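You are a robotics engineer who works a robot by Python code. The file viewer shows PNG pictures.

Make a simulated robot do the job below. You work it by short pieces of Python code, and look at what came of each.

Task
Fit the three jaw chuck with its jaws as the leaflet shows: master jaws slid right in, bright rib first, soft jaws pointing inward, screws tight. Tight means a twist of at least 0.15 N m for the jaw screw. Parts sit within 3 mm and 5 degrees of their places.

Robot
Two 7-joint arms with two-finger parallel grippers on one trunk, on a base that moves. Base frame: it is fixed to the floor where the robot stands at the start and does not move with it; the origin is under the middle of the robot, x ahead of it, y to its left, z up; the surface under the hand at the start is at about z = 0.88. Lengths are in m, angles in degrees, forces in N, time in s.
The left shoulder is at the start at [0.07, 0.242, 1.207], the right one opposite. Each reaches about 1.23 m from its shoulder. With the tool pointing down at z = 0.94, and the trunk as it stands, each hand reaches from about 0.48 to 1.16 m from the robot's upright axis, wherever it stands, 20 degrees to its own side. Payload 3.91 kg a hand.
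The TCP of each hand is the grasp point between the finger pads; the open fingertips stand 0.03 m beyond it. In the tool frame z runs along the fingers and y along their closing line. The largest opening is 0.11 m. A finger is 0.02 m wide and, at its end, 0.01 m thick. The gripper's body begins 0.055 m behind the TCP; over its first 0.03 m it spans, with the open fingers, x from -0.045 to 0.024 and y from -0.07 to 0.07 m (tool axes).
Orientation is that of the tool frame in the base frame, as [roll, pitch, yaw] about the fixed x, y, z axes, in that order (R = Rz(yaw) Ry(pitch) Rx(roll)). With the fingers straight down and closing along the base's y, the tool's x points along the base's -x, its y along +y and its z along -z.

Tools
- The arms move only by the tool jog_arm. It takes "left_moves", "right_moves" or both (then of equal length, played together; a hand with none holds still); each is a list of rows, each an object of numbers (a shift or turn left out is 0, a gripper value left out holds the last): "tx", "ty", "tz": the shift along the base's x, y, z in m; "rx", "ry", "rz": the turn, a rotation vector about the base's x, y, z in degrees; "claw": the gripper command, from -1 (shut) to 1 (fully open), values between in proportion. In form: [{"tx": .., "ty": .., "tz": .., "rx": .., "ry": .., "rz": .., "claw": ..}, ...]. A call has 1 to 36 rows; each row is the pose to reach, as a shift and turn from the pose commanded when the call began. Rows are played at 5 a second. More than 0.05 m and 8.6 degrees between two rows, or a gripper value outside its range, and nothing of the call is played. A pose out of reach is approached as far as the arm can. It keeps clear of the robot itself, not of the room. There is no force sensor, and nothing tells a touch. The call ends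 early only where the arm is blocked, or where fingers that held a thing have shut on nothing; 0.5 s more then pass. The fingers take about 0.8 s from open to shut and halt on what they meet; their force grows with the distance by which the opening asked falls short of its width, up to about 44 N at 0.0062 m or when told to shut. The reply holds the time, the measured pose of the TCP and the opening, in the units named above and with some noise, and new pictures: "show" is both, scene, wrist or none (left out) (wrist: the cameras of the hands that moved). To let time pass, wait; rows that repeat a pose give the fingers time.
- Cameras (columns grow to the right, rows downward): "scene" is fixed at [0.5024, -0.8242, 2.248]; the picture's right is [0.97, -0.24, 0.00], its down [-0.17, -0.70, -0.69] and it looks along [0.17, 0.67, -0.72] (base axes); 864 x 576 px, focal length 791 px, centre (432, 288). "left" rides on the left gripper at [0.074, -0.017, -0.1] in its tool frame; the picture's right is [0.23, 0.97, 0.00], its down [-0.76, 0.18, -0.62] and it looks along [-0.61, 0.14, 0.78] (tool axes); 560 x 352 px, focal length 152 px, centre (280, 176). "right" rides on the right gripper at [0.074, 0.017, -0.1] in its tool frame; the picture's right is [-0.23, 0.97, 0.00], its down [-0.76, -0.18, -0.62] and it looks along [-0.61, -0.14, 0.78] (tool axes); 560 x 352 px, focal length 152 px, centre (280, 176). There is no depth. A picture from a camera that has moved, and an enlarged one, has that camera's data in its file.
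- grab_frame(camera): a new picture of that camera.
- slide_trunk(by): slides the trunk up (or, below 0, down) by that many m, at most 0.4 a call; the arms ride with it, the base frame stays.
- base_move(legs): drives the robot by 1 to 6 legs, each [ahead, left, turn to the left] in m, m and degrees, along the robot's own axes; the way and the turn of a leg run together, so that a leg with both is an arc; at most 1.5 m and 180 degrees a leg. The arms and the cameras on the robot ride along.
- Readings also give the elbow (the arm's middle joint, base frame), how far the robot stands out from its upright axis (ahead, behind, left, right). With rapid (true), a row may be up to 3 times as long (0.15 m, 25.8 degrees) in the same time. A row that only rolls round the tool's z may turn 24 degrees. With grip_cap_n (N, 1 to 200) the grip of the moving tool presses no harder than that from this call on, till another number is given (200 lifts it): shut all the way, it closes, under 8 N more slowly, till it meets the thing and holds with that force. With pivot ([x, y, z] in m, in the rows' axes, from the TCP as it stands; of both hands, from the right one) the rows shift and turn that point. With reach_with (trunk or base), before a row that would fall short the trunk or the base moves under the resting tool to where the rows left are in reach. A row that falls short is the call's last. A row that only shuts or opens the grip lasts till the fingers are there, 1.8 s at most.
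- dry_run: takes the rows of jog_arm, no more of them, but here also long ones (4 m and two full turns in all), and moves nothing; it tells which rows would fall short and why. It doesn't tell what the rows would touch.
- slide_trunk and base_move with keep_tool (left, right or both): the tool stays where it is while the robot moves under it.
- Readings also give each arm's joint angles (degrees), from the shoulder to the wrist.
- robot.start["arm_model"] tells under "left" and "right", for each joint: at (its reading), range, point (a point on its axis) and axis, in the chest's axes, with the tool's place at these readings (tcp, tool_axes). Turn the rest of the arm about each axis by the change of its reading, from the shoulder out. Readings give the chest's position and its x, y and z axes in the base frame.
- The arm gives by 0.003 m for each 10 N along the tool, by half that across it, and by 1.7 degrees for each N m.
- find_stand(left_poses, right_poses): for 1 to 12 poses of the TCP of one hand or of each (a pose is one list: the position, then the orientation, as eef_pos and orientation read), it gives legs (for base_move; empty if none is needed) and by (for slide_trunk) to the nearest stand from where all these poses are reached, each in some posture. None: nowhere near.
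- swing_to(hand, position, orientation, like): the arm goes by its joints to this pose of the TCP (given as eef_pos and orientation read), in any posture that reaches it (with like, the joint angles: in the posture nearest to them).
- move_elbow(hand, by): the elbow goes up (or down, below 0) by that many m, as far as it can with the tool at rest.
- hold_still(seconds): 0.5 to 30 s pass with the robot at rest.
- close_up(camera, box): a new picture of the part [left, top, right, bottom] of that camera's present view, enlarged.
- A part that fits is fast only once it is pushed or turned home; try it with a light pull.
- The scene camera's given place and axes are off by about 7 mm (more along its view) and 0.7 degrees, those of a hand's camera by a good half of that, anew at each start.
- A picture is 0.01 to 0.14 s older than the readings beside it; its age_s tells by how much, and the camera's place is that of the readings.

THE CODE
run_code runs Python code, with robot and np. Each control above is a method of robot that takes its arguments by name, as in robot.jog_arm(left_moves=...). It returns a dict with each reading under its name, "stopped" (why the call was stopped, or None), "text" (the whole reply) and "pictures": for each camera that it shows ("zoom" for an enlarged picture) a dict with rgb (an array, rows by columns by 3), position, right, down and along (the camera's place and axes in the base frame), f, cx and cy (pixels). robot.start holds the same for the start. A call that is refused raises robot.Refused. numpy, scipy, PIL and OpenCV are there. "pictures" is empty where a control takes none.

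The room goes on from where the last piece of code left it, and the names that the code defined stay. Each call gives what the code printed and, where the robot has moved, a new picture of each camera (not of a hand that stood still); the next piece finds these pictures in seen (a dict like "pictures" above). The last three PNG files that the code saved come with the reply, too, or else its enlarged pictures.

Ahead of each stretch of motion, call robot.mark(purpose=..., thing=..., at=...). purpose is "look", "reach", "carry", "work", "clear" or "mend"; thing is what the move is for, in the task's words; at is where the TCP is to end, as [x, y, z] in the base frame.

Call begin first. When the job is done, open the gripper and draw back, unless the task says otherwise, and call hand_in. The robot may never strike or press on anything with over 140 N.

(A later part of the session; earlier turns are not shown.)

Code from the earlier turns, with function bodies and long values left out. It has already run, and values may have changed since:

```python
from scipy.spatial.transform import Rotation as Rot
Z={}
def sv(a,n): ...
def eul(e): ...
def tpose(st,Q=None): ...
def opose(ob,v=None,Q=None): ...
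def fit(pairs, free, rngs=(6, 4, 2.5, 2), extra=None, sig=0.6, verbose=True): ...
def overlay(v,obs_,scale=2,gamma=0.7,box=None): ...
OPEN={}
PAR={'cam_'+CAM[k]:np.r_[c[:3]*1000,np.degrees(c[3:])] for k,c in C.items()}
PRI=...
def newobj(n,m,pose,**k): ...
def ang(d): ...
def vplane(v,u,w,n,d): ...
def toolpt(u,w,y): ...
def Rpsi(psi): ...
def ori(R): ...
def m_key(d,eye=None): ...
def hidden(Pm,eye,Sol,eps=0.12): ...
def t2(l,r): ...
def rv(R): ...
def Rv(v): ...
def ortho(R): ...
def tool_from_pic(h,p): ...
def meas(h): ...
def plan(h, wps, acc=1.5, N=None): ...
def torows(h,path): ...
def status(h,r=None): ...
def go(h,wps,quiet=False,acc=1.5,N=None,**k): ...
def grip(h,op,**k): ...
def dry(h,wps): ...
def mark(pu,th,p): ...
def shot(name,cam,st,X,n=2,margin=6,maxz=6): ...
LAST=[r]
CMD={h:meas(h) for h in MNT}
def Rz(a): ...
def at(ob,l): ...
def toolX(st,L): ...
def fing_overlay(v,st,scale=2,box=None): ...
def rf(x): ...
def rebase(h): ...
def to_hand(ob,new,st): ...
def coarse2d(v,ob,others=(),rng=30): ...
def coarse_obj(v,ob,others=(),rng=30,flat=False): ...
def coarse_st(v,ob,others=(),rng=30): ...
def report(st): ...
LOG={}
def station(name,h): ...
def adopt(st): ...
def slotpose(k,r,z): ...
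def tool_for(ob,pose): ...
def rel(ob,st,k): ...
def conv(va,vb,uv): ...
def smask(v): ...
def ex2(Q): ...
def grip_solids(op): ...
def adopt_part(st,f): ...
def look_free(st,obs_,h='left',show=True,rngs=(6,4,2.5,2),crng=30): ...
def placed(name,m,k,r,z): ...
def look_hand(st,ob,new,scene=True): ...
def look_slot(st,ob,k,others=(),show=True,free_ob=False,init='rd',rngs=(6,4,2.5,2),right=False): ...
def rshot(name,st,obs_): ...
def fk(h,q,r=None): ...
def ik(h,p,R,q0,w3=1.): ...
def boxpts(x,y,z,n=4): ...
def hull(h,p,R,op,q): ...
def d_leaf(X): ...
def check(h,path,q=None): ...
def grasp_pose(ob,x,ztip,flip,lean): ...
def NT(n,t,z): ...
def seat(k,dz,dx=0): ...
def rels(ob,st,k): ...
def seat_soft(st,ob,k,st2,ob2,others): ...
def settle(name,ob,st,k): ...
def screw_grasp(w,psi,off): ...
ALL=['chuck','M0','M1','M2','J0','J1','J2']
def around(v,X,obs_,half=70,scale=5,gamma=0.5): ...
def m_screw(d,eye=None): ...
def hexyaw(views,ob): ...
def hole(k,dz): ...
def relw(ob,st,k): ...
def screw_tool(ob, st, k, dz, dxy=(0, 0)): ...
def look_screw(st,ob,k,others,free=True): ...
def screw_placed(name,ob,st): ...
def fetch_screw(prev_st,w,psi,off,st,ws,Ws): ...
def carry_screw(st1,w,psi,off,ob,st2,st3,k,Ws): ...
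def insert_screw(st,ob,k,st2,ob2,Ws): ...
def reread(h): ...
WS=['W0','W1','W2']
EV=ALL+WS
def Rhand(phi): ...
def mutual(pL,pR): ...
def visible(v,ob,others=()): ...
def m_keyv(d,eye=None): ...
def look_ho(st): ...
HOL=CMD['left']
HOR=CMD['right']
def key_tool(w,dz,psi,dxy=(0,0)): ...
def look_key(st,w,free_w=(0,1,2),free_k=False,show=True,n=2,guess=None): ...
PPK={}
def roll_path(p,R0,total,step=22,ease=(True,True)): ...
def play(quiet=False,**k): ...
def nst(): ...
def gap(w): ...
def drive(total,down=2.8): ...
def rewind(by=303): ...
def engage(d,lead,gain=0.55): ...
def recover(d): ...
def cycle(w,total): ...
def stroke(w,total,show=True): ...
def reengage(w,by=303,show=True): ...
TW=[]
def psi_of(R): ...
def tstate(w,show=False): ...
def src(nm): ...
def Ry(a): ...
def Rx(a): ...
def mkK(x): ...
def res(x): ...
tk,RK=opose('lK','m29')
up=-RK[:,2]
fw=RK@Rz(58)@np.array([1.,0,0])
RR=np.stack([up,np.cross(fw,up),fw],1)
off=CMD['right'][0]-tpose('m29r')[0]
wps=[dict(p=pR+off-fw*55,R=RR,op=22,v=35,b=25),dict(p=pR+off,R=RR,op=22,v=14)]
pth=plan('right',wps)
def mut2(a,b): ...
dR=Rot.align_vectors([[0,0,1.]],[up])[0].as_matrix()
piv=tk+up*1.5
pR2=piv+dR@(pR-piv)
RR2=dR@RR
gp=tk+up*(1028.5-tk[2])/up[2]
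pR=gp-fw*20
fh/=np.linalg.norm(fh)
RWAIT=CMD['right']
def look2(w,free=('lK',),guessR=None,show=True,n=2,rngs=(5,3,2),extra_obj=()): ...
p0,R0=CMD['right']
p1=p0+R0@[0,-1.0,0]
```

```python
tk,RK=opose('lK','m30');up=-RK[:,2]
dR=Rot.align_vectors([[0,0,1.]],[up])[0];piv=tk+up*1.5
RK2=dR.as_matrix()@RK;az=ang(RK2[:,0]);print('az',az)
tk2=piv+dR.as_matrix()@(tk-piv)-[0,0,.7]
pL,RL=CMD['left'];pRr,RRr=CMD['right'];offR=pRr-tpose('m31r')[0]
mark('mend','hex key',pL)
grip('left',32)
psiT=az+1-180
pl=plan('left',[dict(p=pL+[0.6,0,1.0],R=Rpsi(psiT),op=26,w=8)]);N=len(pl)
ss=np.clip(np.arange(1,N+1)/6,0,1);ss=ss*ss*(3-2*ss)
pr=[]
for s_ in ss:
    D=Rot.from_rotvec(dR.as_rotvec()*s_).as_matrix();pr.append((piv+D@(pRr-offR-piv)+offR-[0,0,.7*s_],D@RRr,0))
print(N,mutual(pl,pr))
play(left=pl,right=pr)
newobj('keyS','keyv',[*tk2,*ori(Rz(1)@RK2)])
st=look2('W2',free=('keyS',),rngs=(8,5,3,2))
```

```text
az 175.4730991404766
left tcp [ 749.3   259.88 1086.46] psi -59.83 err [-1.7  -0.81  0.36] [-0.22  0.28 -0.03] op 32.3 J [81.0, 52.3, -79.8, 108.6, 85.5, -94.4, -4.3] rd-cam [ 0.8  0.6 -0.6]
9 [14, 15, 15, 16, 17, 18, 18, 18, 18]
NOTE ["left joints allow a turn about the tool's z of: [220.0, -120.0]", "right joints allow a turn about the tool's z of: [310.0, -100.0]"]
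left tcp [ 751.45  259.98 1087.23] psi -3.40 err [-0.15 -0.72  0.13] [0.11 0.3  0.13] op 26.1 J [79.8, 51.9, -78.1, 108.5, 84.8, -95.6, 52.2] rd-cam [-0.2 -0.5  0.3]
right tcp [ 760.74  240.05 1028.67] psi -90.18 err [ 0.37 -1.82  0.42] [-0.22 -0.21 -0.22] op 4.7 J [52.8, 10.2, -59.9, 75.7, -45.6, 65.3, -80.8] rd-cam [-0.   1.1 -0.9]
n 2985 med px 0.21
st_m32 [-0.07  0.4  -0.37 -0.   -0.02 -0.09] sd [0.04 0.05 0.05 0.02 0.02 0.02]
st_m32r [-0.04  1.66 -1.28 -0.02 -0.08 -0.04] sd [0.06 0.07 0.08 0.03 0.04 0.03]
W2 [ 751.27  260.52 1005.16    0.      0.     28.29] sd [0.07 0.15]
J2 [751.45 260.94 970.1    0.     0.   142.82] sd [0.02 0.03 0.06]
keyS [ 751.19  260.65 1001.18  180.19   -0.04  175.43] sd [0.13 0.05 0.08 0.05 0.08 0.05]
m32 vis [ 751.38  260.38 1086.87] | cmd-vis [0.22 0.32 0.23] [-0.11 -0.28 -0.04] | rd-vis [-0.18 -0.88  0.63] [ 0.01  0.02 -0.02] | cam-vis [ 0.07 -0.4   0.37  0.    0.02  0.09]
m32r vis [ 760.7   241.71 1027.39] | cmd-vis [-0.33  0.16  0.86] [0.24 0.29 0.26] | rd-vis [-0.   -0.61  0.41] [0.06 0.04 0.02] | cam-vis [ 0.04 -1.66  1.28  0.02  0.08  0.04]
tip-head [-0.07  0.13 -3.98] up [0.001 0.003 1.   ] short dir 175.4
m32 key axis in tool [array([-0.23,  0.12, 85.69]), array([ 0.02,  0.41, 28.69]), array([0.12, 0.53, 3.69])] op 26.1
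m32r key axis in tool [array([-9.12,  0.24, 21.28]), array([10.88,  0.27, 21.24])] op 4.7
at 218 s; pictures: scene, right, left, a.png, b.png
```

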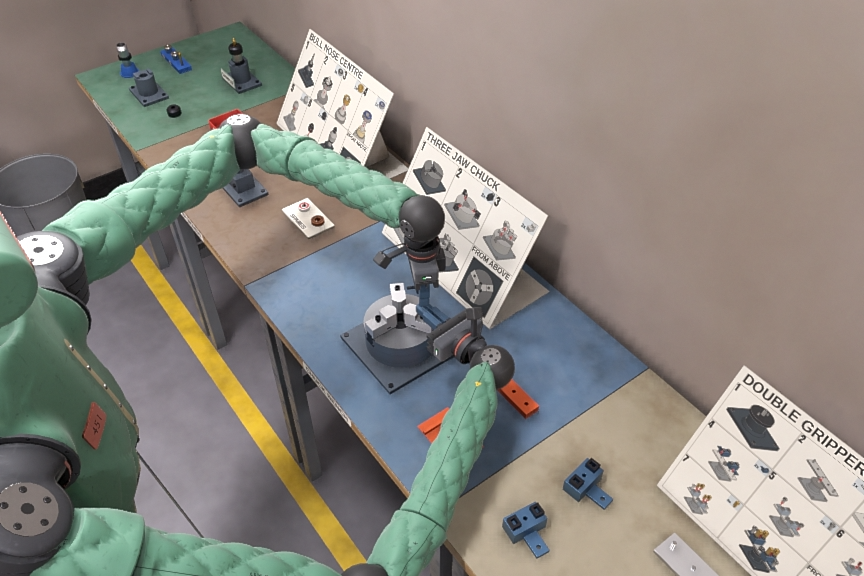

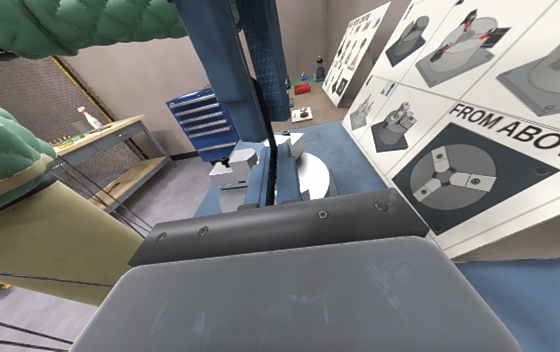

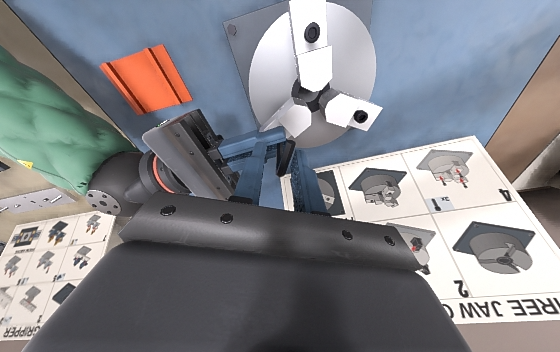

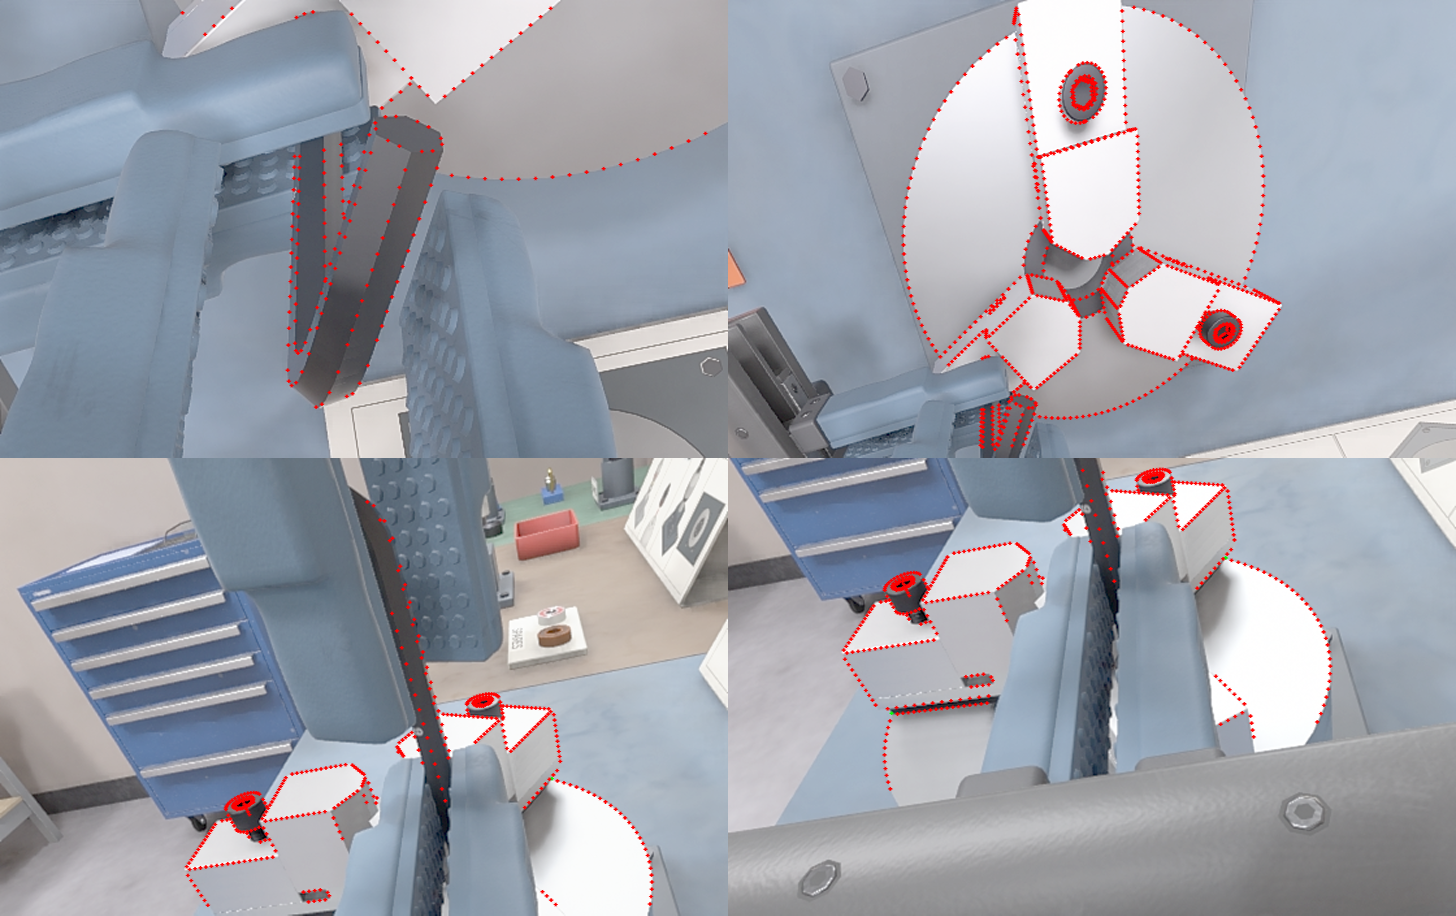

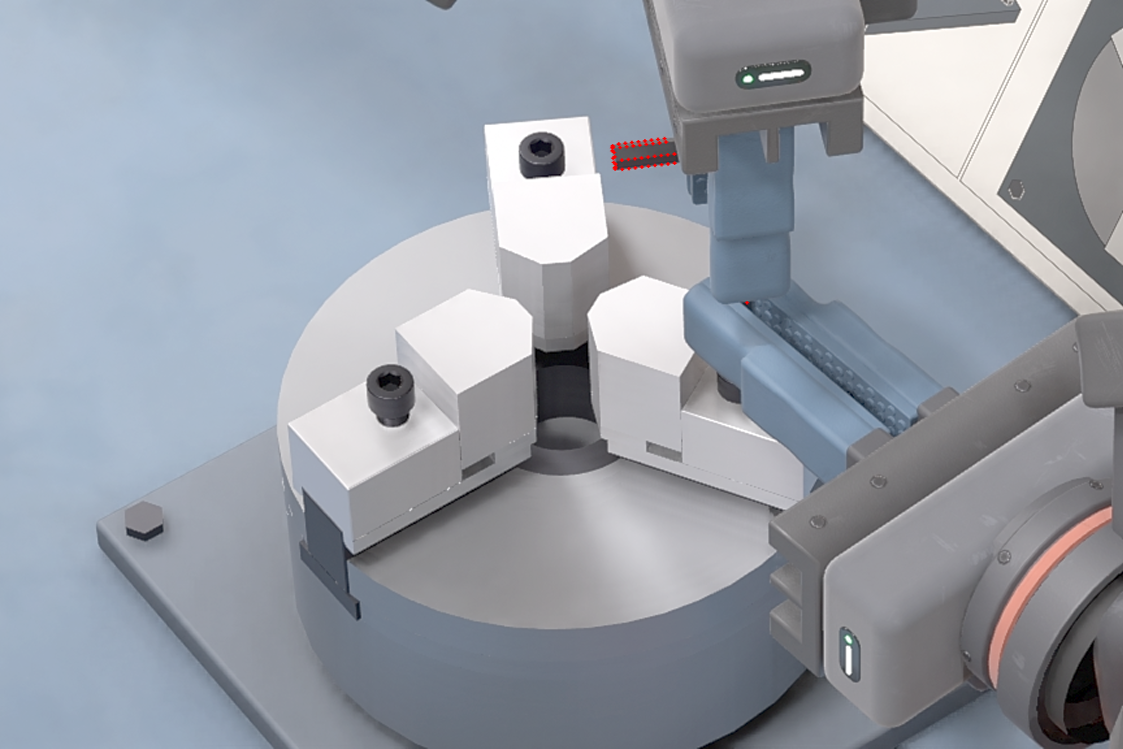

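```python
p0,R0=CMD['left'];p1=p0+R0@[0,0.3,0];R1=Rz(-1)@R0
play(left=[(p1,R1,15),(p1,R1,0)])
assert 3.8<LAST[0]['left_opening']*1000<6.2
grip('right',22)
mark('clear','hex key',RWAIT[0])
p0,R0=CMD['right']
go('right',[dict(p=p0-R0[:,2]*40,v=18,b=20),dict(p=RWAIT[0],R=RWAIT[1],v=36)])
PAR['lK'][:]=[-0.23,0,85.7,0.05,0.18,-0.2]
r_=tstate('W2',True)
```

```text
left tcp [ 751.48  261.58 1086.86] psi -4.47 err [-0.13  0.59 -0.23] [-0.    0.41  0.06] op 5.3 J [79.7, 52.0, -78.1, 108.5, 84.9, -95.5, 51.0] rd-cam [-0.7 -1.3 -0.9]
NOTE ["right joints allow a turn about the tool's z of: [310.0, -100.0]"]
right tcp [ 760.27  239.53 1028.91] psi -101.58 err [-0.1  -2.33  0.65] [-0.32 -0.14 -0.23] op 22.0 J [52.8, 10.3, -59.9, 75.9, -45.7, 65.3, -80.7] rd-cam [-0.8  0.1 -1. ]
NOTE ["right joints allow a turn about the tool's z of: [320.0, -110.0]"]
right tcp [ 738.12   49.88 1026.94] psi -54.39 err [ 1.05 -1.68  0.14] [-0.27 -0.19  0.01] op 22.0 J [43.9, 30.9, -53.8, 96.8, -46.5, 51.3, -76.8] rd-cam [-0.   1.1  1. ]
n 3851 med px 0.23
st_m33 [ 0.45  0.54 -1.05 -0.03  0.01  0.02] sd [0.04 0.05 0.05 0.03 0.02 0.02]
st_m33r [0.35 2.42 0.1  0.06 0.08 0.05] sd [0.1  0.07 0.08 0.02 0.02 0.02]
W2 [ 751.16  260.88 1005.18    0.      0.     28.29] sd [0.03 0.03 0.04]
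J2 [751.35 261.09 970.1    0.     0.   142.8 ] sd [0.02 0.02 0.04]
lK [-0.25 -0.04 85.12  0.11 -0.22 -0.03] sd [0.04 0.03 0.12 0.04 0.04 0.1 ]
m33 vis [ 751.3   261.29 1086.47] | cmd-vis [ 0.31 -0.29  0.63] [ 0.15 -0.28  0.03] | rd-vis [-0.5  -0.69 -0.07] [-0.02  0.13 -0.05] | cam-vis [-0.45 -0.54  1.05  0.03 -0.01 -0.02]
  tip-head [-0.03  0.13 -3.83] key tilt [0.07 0.27] key hex 55.5 | screw [ 751.16  260.88 1005.18] gap 0.43 hex 28.3 op 5.4
{'st': 'm28', 'cmd': 20.2, 'lag_vis': -0.3, 'lag_rd': -0.1, 'j7': 55.6, 'op': 5.0, 'kyaw': 0.03, 'kz': 87.02, 'kx': -0.55, 'gap': 0.42, 'depth': -2.66}
{'st': 'm29', 'cmd': -59.8, 'lag_vis': -0.41, 'lag_rd': -0.2, 'j7': 55.8, 'op': 4.9, 'kyaw': -0.58, 'kz': 85.77, 'kx': -0.38, 'gap': 0.42, 'depth': -3.23}
{'st': 'm33', 'cmd': -4.53, 'lag_vis': 0.03, 'lag_rd': 0.07, 'j7': 55.23, 'op': 5.4, 'kyaw': -0.03, 'kz': 85.12, 'kx': -0.25, 'gap': 0.43, 'depth': -3.83}
at 221 s; pictures: scene, right, left, a.png
```

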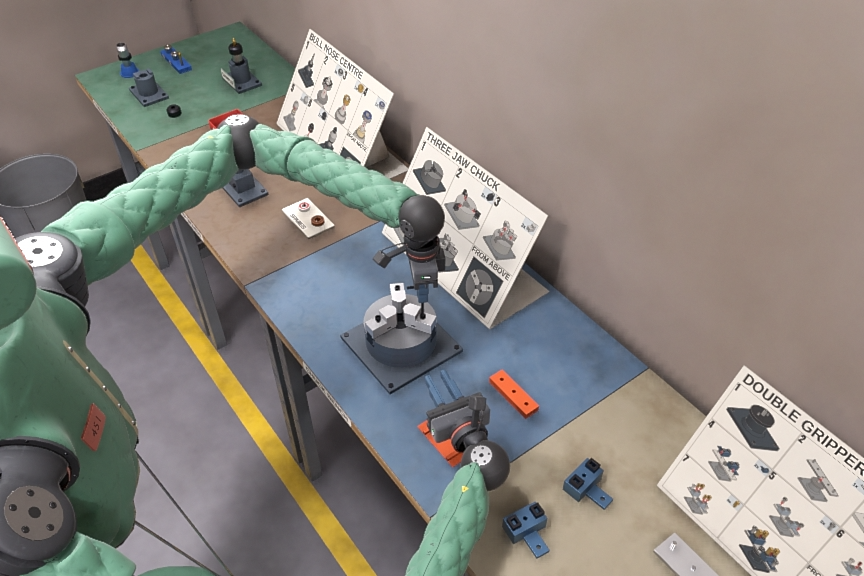

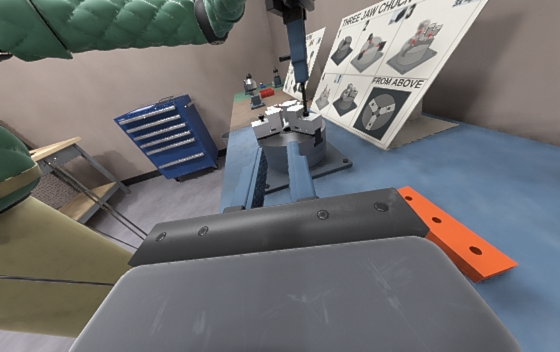

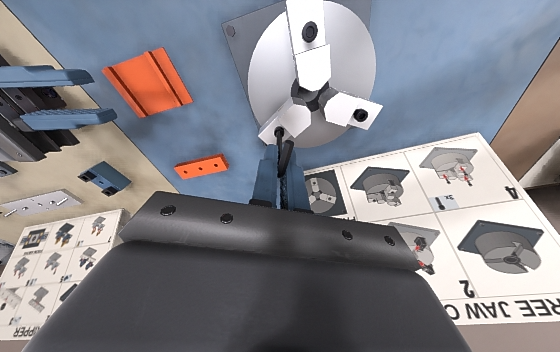

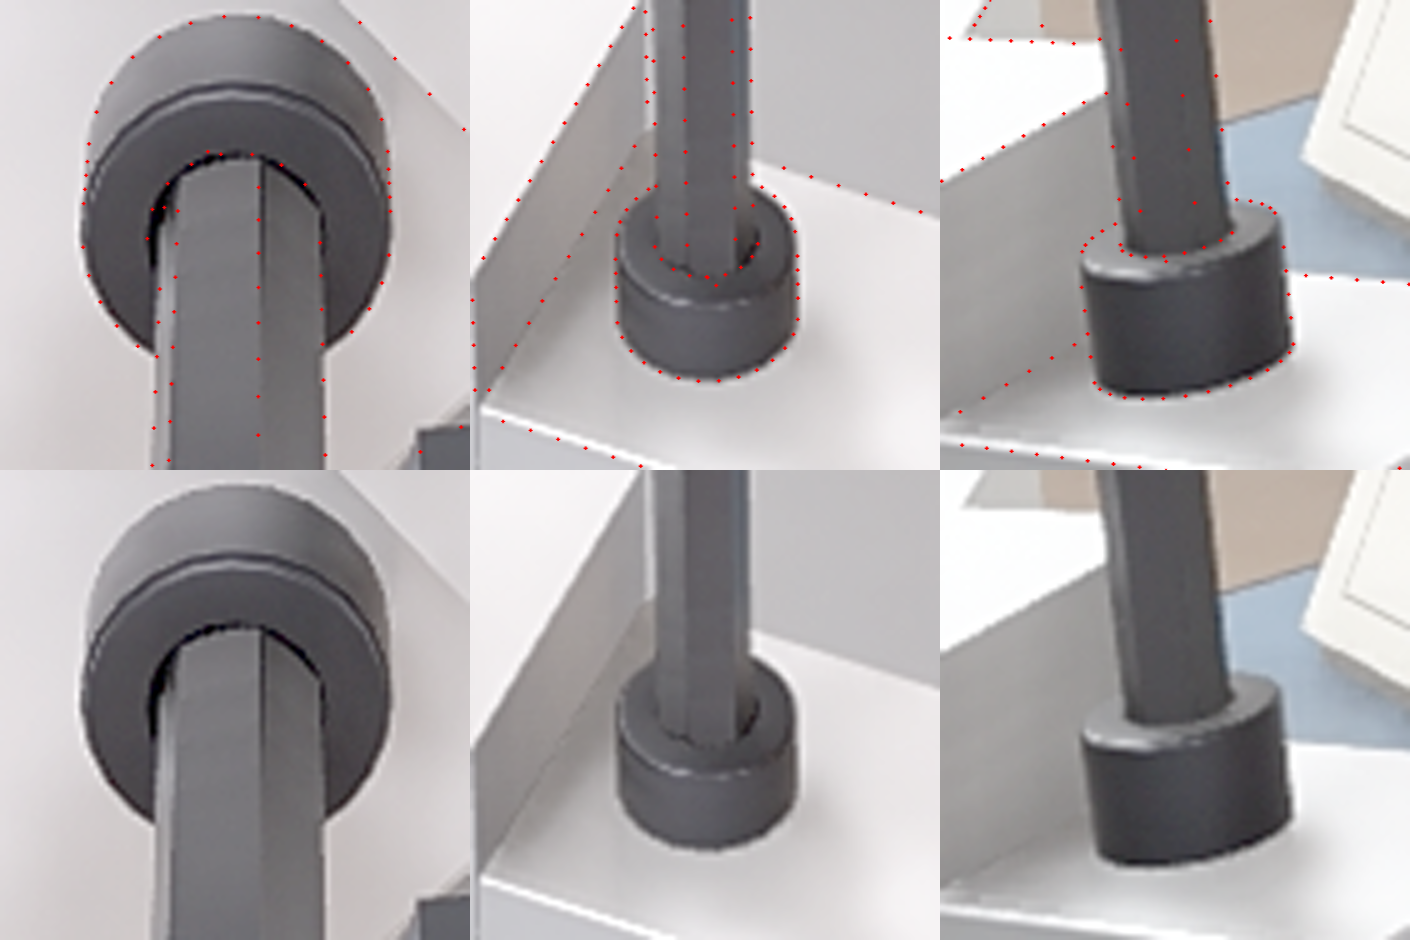

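```python
def tstate(w,show=False,last=6):
    import io,contextlib
    st=nst();b=io.StringIO()
    with contextlib.redirect_stdout(b):
        look_key(st,w,show=False)
        shot(st+'_k','left',st,['lK'],2,margin=14)
        L=EV+['lK'];pp=dict(PPK[st]);pp[st+'_k']=L
        k0=PAR['lK'].copy();best=None
        for a in(4,0,-4,-8,-13):
            PAR['lK']=k0+[0,0,0,0,0,a];M=fit({st+'_k':['lK'],st+'_h':['lK',w]},{'lK':[0,1,3,4,5]},rngs=(8,4,2.5),verbose=0)
            sc=sum((abs(m['r']/m['w'])*.6<.7).sum() for m in M if m['ob']=='lK')
            if best is None or sc>best[0]: best=(sc,PAR['lK'].copy())
        PAR['lK']=best[1]
        fit(pp,{'st_'+st:range(6),'st_'+st+'r':range(6),w:[0,1,2],'J'+w[1]:[0,1,5],'lK':range(6)},rngs=(3,2,2),verbose=0)
    l=LOG[st];t,R=tpose(st);tk,RK=opose('lK',st);c=psi_of(CMD['left'][1]);j=LAST[0]['left_joint angles'];q=PAR['lK'];top=q[:3]-eul(q[3:])[:,2]*80
    row=dict(st=st,cmd=c,key=psi_of(RK),lagv=rv(l['cmd'][1]@R.T)[2],lagr=rv(l['cmd'][1]@l['rd'][1].T)[2],j7=j[6]-c,op=OPEN[st],kyaw=q[5],kz=q[2],kx=q[0],ky=q[1],topx=top[0],topy=top[1],gap=gap(w),depth=tk[2]-PAR[w][2],jaw=PAR['J'+w[1]][5]);TW.append(row)
    for r in TW[-last:]: print(' '.join('%s %s'%(k,('%.2f'%v if k!='st' else v)) for k,v in r.items()))
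    if show: sv(np.hstack([overlay(st+'_k',L,1.3,.5),overlay(st+'_k',[],1.3,.5)]),'a.png')
    return row
def twist(a,dz=0,step=3):
    p0,R0=CMD['left'];n=int(np.ceil(abs(a)/step))
    play(left=[(p0+[0,0,dz*i/n],Rz(-a*i/n)@R0,0) for i in range(1,n+1)],quiet=True)
TW.clear();tstate('W2');mark('work','jaw screw',CMD['left'][0]);twist(5,-0.6);r_=tstate('W2',True)
```

```text
st m34 cmd -4.53 key -4.52 lagv 0.03 lagr 0.07 j7 55.23 op 5.40 kyaw -0.03 kz 85.03 kx -0.28 ky -0.03 topx 0.08 topy 0.11 gap 0.43 depth -3.74 jaw 142.82
st m34 cmd -4.53 key -4.52 lagv 0.03 lagr 0.07 j7 55.23 op 5.40 kyaw -0.03 kz 85.03 kx -0.28 ky -0.03 topx 0.08 topy 0.11 gap 0.43 depth -3.74 jaw 142.82
st m35 cmd -9.53 key -9.12 lagv -0.30 lagr -0.43 j7 55.63 op 5.40 kyaw -0.10 kz 85.15 kx -0.26 ky -0.01 topx 0.04 topy 0.15 gap 0.43 depth -4.24 jaw 142.66
at 222 s; pictures: scene, left, a.png
```

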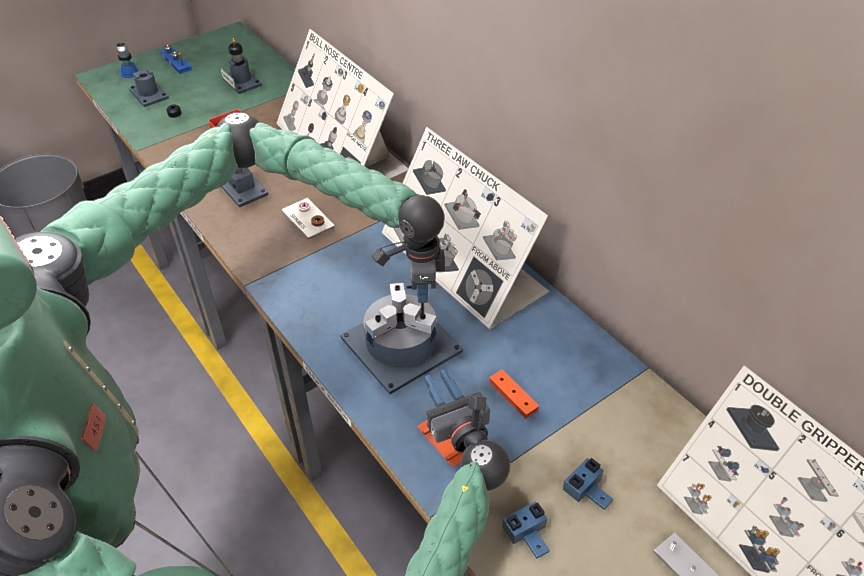

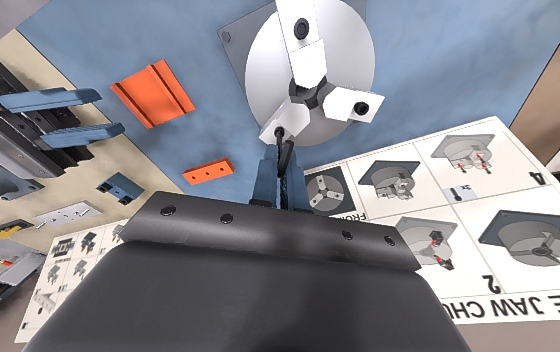

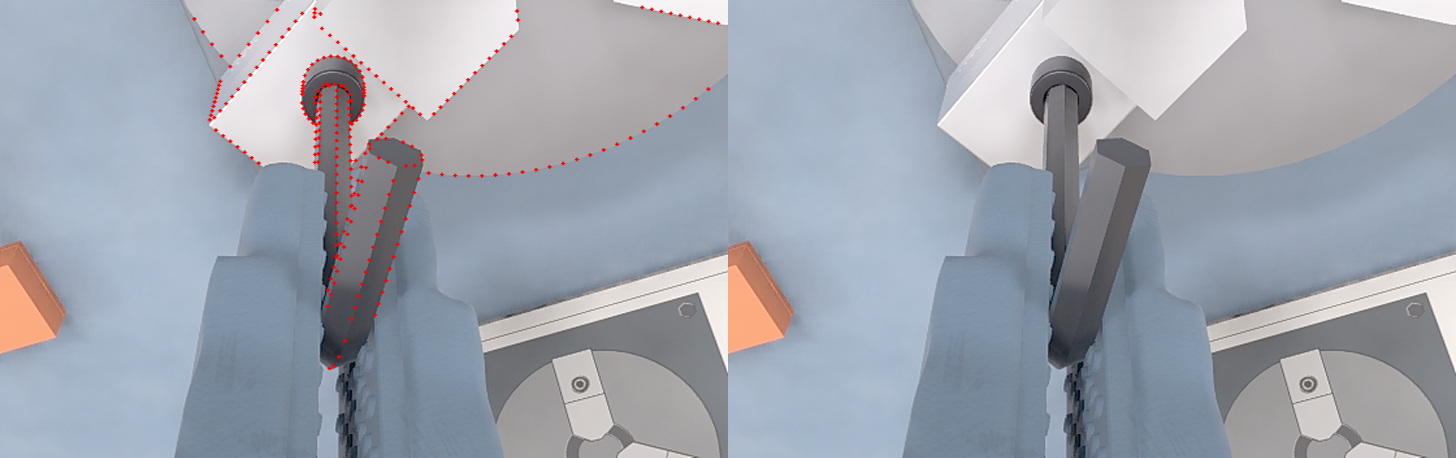

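```python
for i in range(4):
    twist(5,0,5);r_=tstate('W2',True,1)
    if r_['kyaw']<-0.8 or r_['lagv']<-0.9: break
```

```text
st m36 cmd -14.53 key -11.78 lagv -0.89 lagr -0.83 j7 56.33 op 5.30 kyaw -1.85 kz 85.09 kx -0.50 ky -0.05 topx 0.05 topy 0.24 gap 0.43 depth -4.13 jaw 141.97
at 223 s; pictures: scene, left, a.png
```

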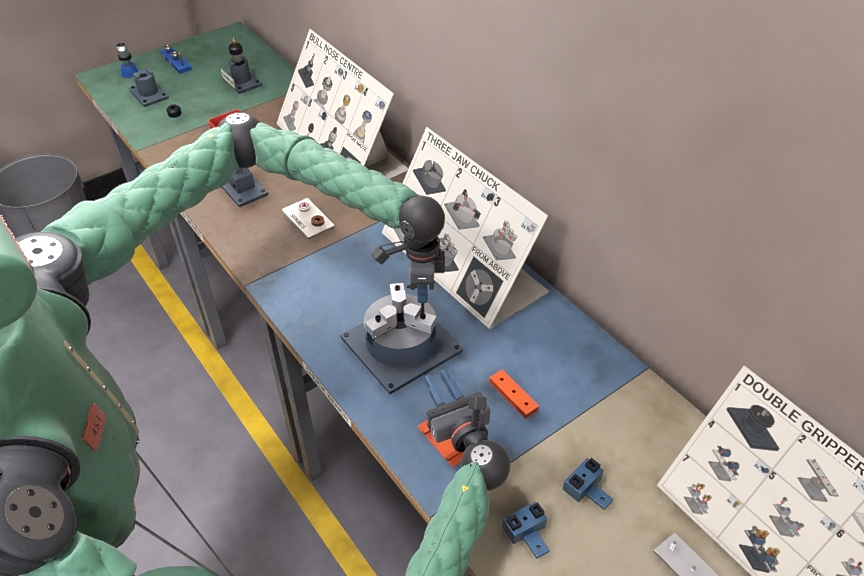

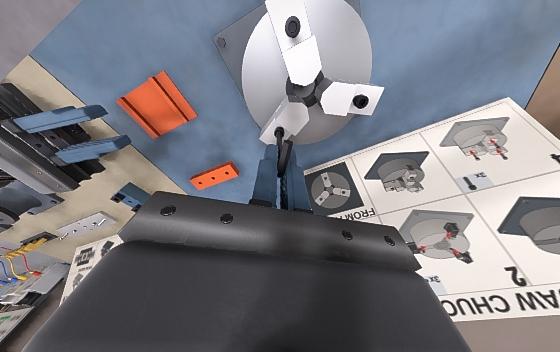

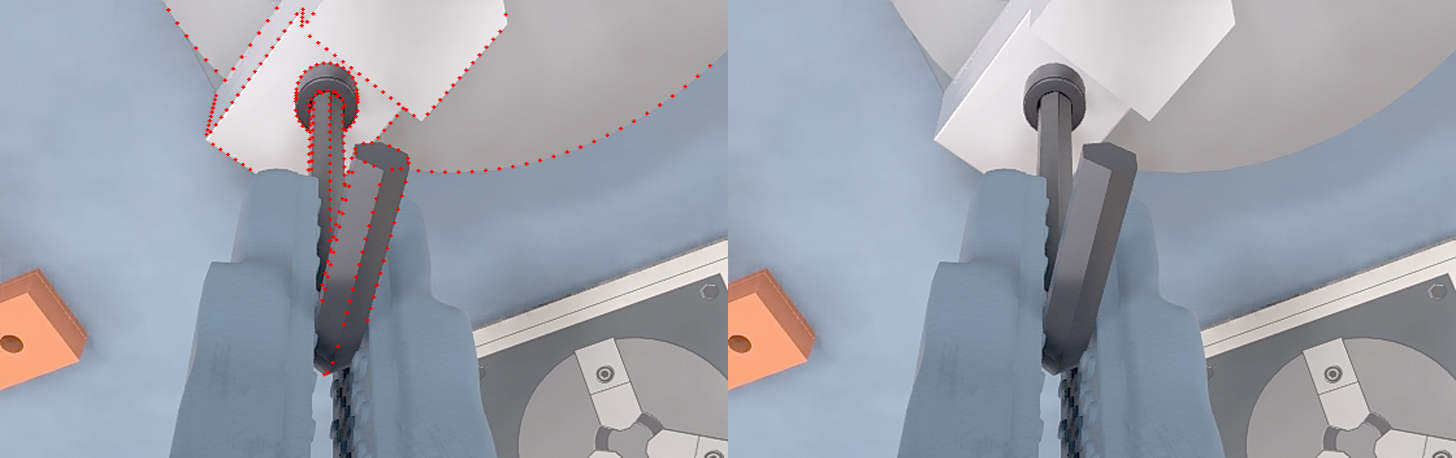

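```python
for i in range(1,37):
    s='m%d'%i
    if s in LOG: print(s,'psi %.1f'%psi_of(LOG[s]['cmd'][1]),'J7',LOG[s]['r']['left_joint angles'][6],'cmd',np.round(LOG[s]['cmd'][0],2),'vis',np.round(tpose(s)[0],2),'lag %.2f'%rv(LOG[s]['cmd'][1]@tpose(s)[1].T)[2],'t',LOG[s]['r']['time_s'])
for w in WS: print(w,PAR[w],gap(w))
```

```text
m1 psi 82.5 J7 137.5 cmd [ 751.75  260.06 1101.35] vis [ 751.41  260.49 1100.29] lag 0.13 t 149.0
m2 psi 82.5 J7 137.5 cmd [ 752.05  259.91 1096.15] vis [ 751.85  260.02 1097.41] lag 0.12 t 150.2
m3 psi 72.5 J7 127.8 cmd [ 751.8   260.36 1096.15] vis [ 750.7   259.88 1095.81] lag -0.07 t 151.2
m4 psi -89.5 J7 -34.2 cmd [ 751.95  260.46 1092.25] vis [ 751.45  260.3  1092.67] lag 0.10 t 153.6
m5 psi -211.5 J7 -156.0 cmd [ 751.95  260.46 1092.25] vis [ 751.08  260.58 1092.25] lag 0.05 t 155.5
m6 psi 91.5 J7 146.5 cmd [ 751.95  260.46 1099.25] vis [ 751.36  261.15 1098.98] lag 0.14 t 159.9
m7 psi 80.2 J7 135.8 cmd [ 751.8   259.85 1093.64] vis [ 751.07  259.75 1094.06] lag -0.33 t 161.2
m11 psi -211.8 J7 -156.2 cmd [ 751.8   259.85 1090.84] vis [ 751.06  260.   1091.13] lag -0.02 t 164.7
m12 psi 91.2 J7 146.2 cmd [ 751.8   259.85 1097.84] vis [ 751.46  260.82 1097.4 ] lag 0.17 t 168.9
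m13 psi 80.2 J7 135.2 cmd [ 752.07  259.44 1092.7 ] vis [ 752.06  259.92 1095.86] lag 0.08 t 170.5
m14 psi 80.2 J7 135.7 cmd [ 751.62  260.14 1092.7 ] vis [ 750.42  260.45 1092.  ] lag -0.15 t 172.1
m15 psi -211.8 J7 -156.2 cmd [ 751.62  260.14 1090.84] vis [ 751.11  260.13 1090.18] lag 0.03 t 175.7
m16 psi 91.2 J7 146.4 cmd [ 751.62  260.14 1097.84] vis [ 751.73  259.93 1097.45] lag 0.08 t 180.0
m17 psi 80.2 J7 135.6 cmd [ 751.07  260.62 1091.55] vis [ 750.85  261.12 1092.32] lag -0.30 t 181.5
m18 psi -211.8 J7 -156.3 cmd [ 751.07  260.62 1088.29] vis [ 751.08  260.6  1089.  ] lag 0.07 t 185.1
m19 psi 91.2 J7 146.7 cmd [ 751.07  260.62 1095.29] vis [ 751.02  261.2  1095.43] lag -0.19 t 189.5
m20 psi 80.2 J7 135.8 cmd [ 751.04  260.21 1090.1 ] vis [ 750.93  260.47 1090.61] lag -0.37 t 191.1
m21 psi -211.8 J7 -156.1 cmd [ 751.04  260.21 1087.54] vis [ 750.9   259.88 1088.03] lag 0.03 t 194.6
m22 psi 91.2 J7 146.3 cmd [ 751.04  260.21 1094.54] vis [ 751.38  259.94 1094.39] lag 0.24 t 199.0
m23 psi 80.2 J7 135.7 cmd [ 750.96  260.54 1089.29] vis [ 750.52  260.79 1090.2 ] lag -0.14 t 200.7
m24 psi 80.2 J7 135.7 cmd [ 750.96  260.54 1089.29] vis [ 750.52  260.79 1090.19] lag -0.13 t 200.7
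m25 psi -211.8 J7 -156.3 cmd [ 750.96  260.54 1086.05] vis [ 750.88  260.6  1086.94] lag 0.14 t 204.4
m26 psi 31.2 J7 86.4 cmd [ 750.96  260.54 1093.05] vis [ 751.06  261.04 1092.78] lag 0.13 t 208.0
m27 psi 20.2 J7 75.8 cmd [ 750.99  260.7  1088.4 ] vis [ 751.    261.01 1089.45] lag -0.33 t 209.6
m28 psi 20.2 J7 75.8 cmd [ 750.99  260.7  1088.4 ] vis [ 750.87  261.02 1089.53] lag -0.30 t 209.6
m29 psi -59.8 J7 -4.0 cmd [ 750.99  260.7  1086.1 ] vis [ 750.74  261.87 1087.64] lag -0.42 t 211.4
m30 psi -59.8 J7 -4.0 cmd [ 750.99  260.7  1086.1 ] vis [ 750.56  261.53 1087.58] lag 0.10 t 214.0
m31 psi -59.8 J7 -4.1 cmd [ 750.99  260.7  1086.1 ] vis [ 750.56  261.47 1087.55] lag 0.13 t 214.7
m32 psi -3.5 J7 52.2 cmd [ 751.59  260.7  1087.1 ] vis [ 751.38  260.38 1086.87] lag -0.04 t 217.7
m33 psi -4.5 J7 50.7 cmd [ 751.61  261.   1087.1 ] vis [ 751.3   261.29 1086.47] lag 0.03 t 221.2
m34 psi -4.5 J7 50.7 cmd [ 751.61  261.   1087.1 ] vis [ 751.28  261.24 1086.46] lag 0.03 t 221.2
m35 psi -9.5 J7 46.1 cmd [ 751.61  261.   1086.5 ] vis [ 751.21  261.12 1086.09] lag -0.30 t 222.0
m36 psi -14.5 J7 41.8 cmd [ 751.61  261.   1086.5 ] vis [ 751.33  260.74 1086.13] lag -0.89 t 222.6
W0 [ 714.8236  349.005  1011.372     0.        0.       22.4259] 6.566859971920167
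W1 [ 656.7981  273.1398 1011.1996    0.        0.       24.9593] 6.484179933101018
W2 [ 751.3037  260.884  1005.1752    0.        0.       28.293 ] 0.4298370063590937
at 223 s; pictures: none, as the robot has not moved
```

```python
p0,R0=CMD['left'];offL=np.array([0.1,-0.2,0.0])
PAR['lK'][:]=[-0.4,-0.03,85.1,0.11,-0.25,-0.1]
T=key_tool('W1',3.0,88);mark('reach','jaw screw',T['p'])
play(left=[(p0+[0,0,.3],Rz(3.5)@R0,0)],quiet=True) if False else None
R1=Rz(4)@R0
sv_=CMD['left'];CMD['left']=(p0+[0,0,7],R1)
rest=plan('left',[dict(p=p0+[0,0,24],R=Rz(10)@R1,v=12,b=10),dict(p=T['p']+offL+[0,0,12],R=Rz(-8)@T['R'],b=8),dict(p=T['p']+offL,R=T['R'],v=6)],acc=1.5);CMD['left']=sv_
pth=[(p0,Rz(3.5)@R0,0),(p0+[0,0,3],R1,0),(p0+[0,0,7],R1,0)]+rest
print(len(pth),check('left',pth),min(mutual(pth,[(*CMD['right'],22)]*len(pth))))
play(left=pth)
d=look_key(nst(),'W1',free_w=(0,1,2,5),free_k=True)
```

```text
18 {} [ 80.  59. -79. 120.  87. -95. 148.]
18 [ 80.2204  58.9082 -79.094  119.9532  86.8668 -94.6227 148.444 ] 155
left tcp [ 655.58  274.78 1099.4 ] psi 87.79 err [-1.27  2.24  0.1 ] [-0.24  0.05 -0.21] op 4.9 J [78.8, 59.4, -76.7, 121.4, 86.7, -95.7, 149.0] rd-cam [-0.2 -1.  -0. ]
n 4166 med px 0.31
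st_m37 [ 0.86 -0.58 -1.64 -0.06  0.03  0.07] sd [0.03 0.06 0.06 0.03 0.02 0.02]
st_m37r [-0.38  2.73  0.21  0.   -0.04 -0.09] sd [0.1  0.08 0.08 0.02 0.02 0.02]
W1 [ 656.8   273.04 1011.47    0.      0.     17.25] sd [0.02 0.04 0.04 2.02]
J1 [656.99 273.55 970.07   0.     0.    22.94] sd [0.01 0.02 0.04]
lK [-0.12 -0.22 84.54  0.24 -0.32 -1.13] sd [0.07 0.02 0.09 0.03 0.03 0.08]
m37 vis [ 656.44  274.2  1097.76] | cmd-vis [ 0.42 -1.66  1.54] [ 0.29 -0.07  0.14] | rd-vis [-1.04 -0.4   1.64] [-0.    0.04  0.04] | cam-vis [-0.86  0.58  1.64  0.06 -0.03 -0.07]
  tip-head [-0.25  0.85  1.75] key tilt [-0.17 -0.02] key hex 29.0 | screw [ 656.8   273.04 1011.47] gap 6.75 hex 17.3 op 4.9
at 227 s; pictures: scene, left, a.png
```

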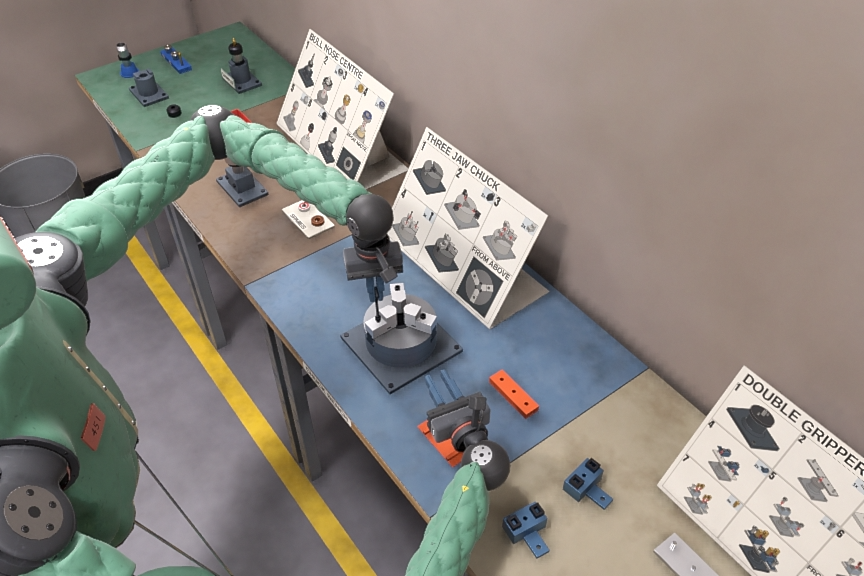

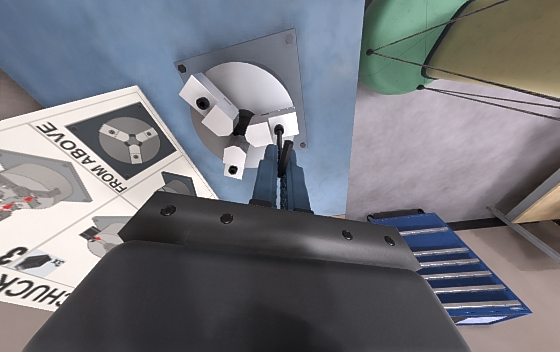

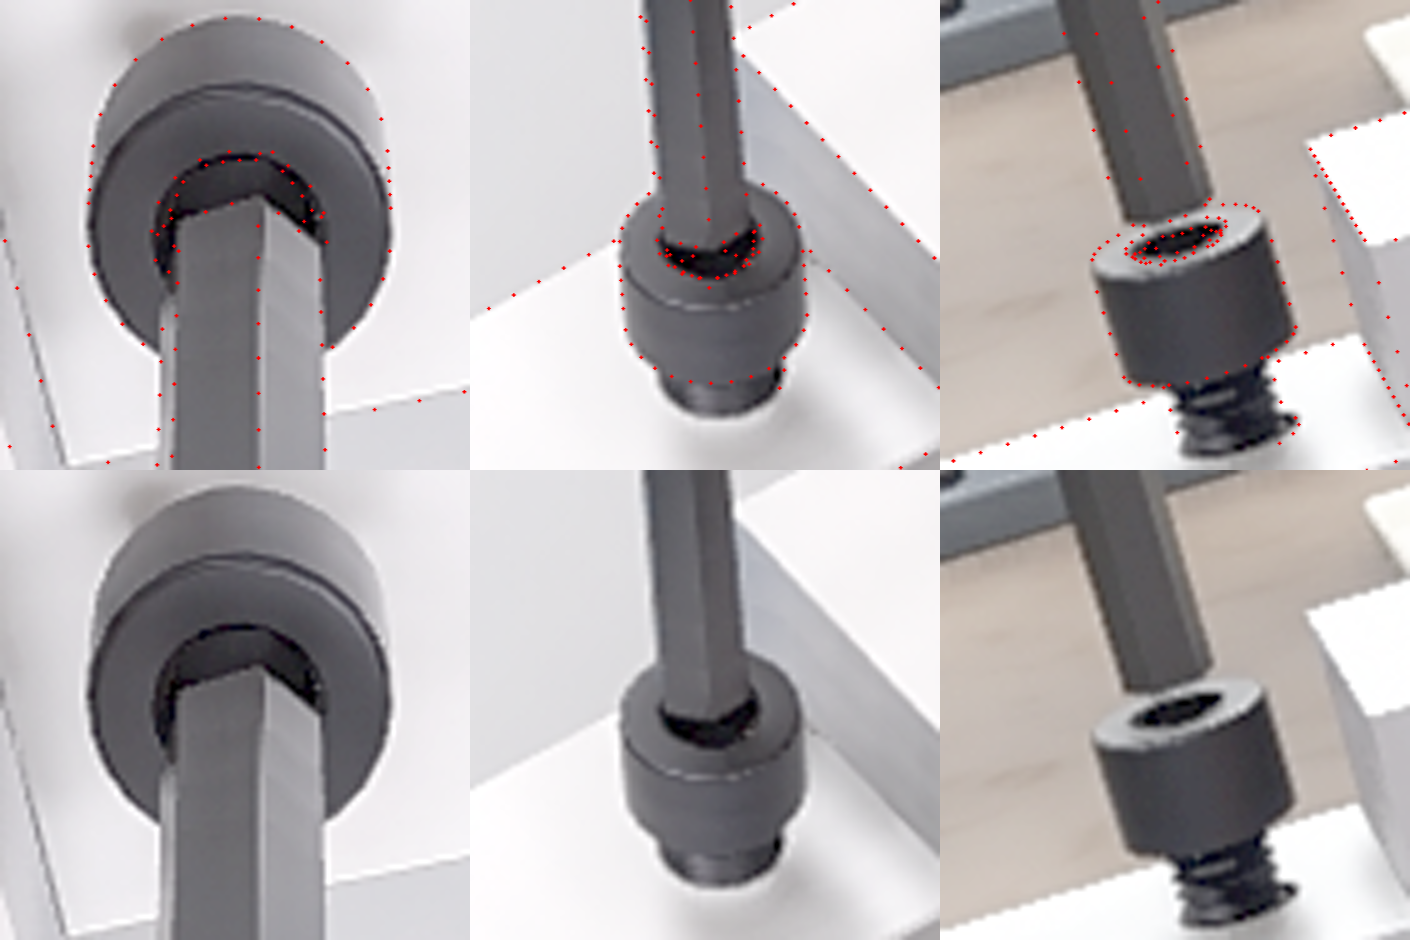

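```python
PAR['W1'][5]=24.9;PAR['lK'][2]=84.8
mark('work','jaw screw',CMD['left'][0]-[0,0,5.5])
engage(d,4,gain=0.9);d=look_key(nst(),'W1');print(CMD['left'][0],psi_of(CMD['left'][1]))
```

```text
m38 vis [ 656.62  271.64 1096.  ] | cmd-vis [ 0.46  0.15 -2.25] [ 0.15 -0.03 -0.06] | rd-vis [-0.52 -0.64  0.1 ] [-0.17 -0.05  0.04] | cam-vis [-0.71  0.46  0.88  0.14  0.09  0.01]
  tip-head [-0.   -1.52  0.04] key tilt [-0.27 -0.11] key hex 17.2 | screw [ 656.82  273.   1011.16] gap 6.45 hex 24.9 op 4.9
[ 657.0769  271.7805 1093.7485] 76.0
at 228 s; pictures: scene, right, left, a.png
```

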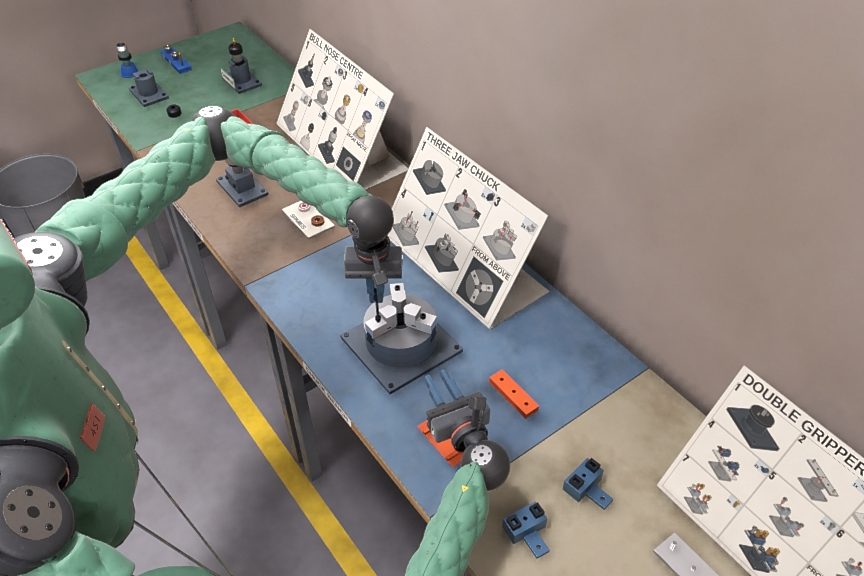

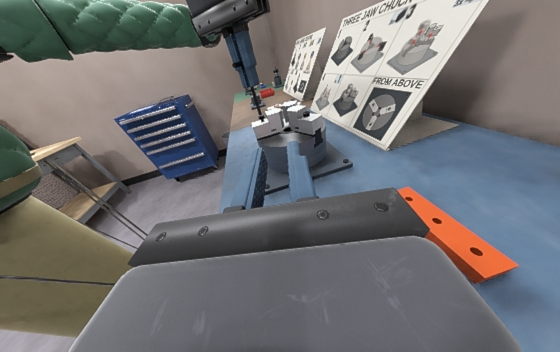

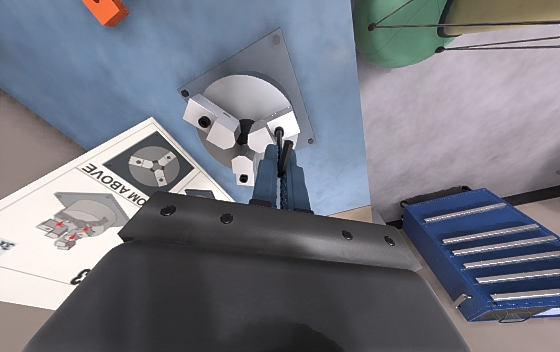

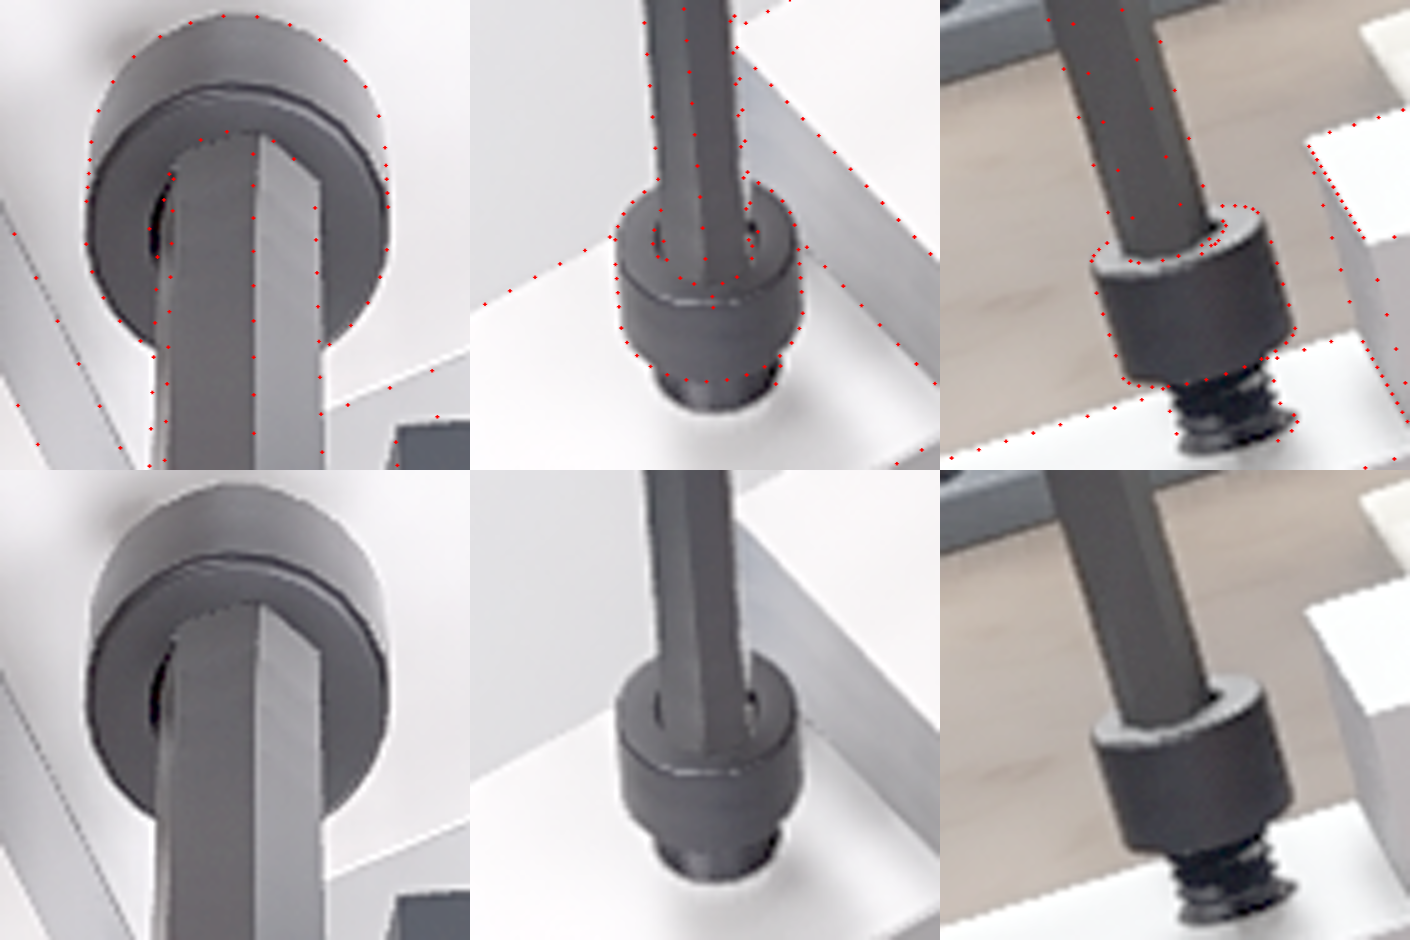

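```python
p0,R0=CMD['left'];c=np.array([0.0,1.5]);mark('mend','jaw screw',p0+[*c,0])
play(left=[(p0+[*c*.6,2.0],Rz(2)@R0,0),(p0+[*c*1.05,2.2],Rz(5)@R0,0),(p0+[*c*1.15,1.5],Rz(8)@R0,0),(p0+[*c,.5],Rz(11)@R0,0),(p0+[*c*.95,-.6],Rz(7)@R0,0),(p0+[*c*.95,-1.2],Rz(0)@R0,0)],quiet=True)
d=look_key(nst(),'W1');print(CMD['left'][0],psi_of(CMD['left'][1]))
```

```text
m39 vis [ 657.01  273.28 1091.1 ] | cmd-vis [ 0.07 -0.08  1.45] [ 0.23 -0.15 -0.18] | rd-vis [-0.81 -0.28  0.9 ] [ 0.04 -0.1   0.02] | cam-vis [-1.27  0.01 -0.63 -0.01 -0.08  0.07]
  tip-head [ 0.19 -0.12 -4.86] key tilt [-0.15 -0.02] key hex 17.3 | screw [ 656.84  273.12 1011.17] gap 6.45 hex 24.9 op 4.9
[ 657.0769  273.2055 1092.5485] 76.0
at 230 s; pictures: scene, right, left, a.png
```

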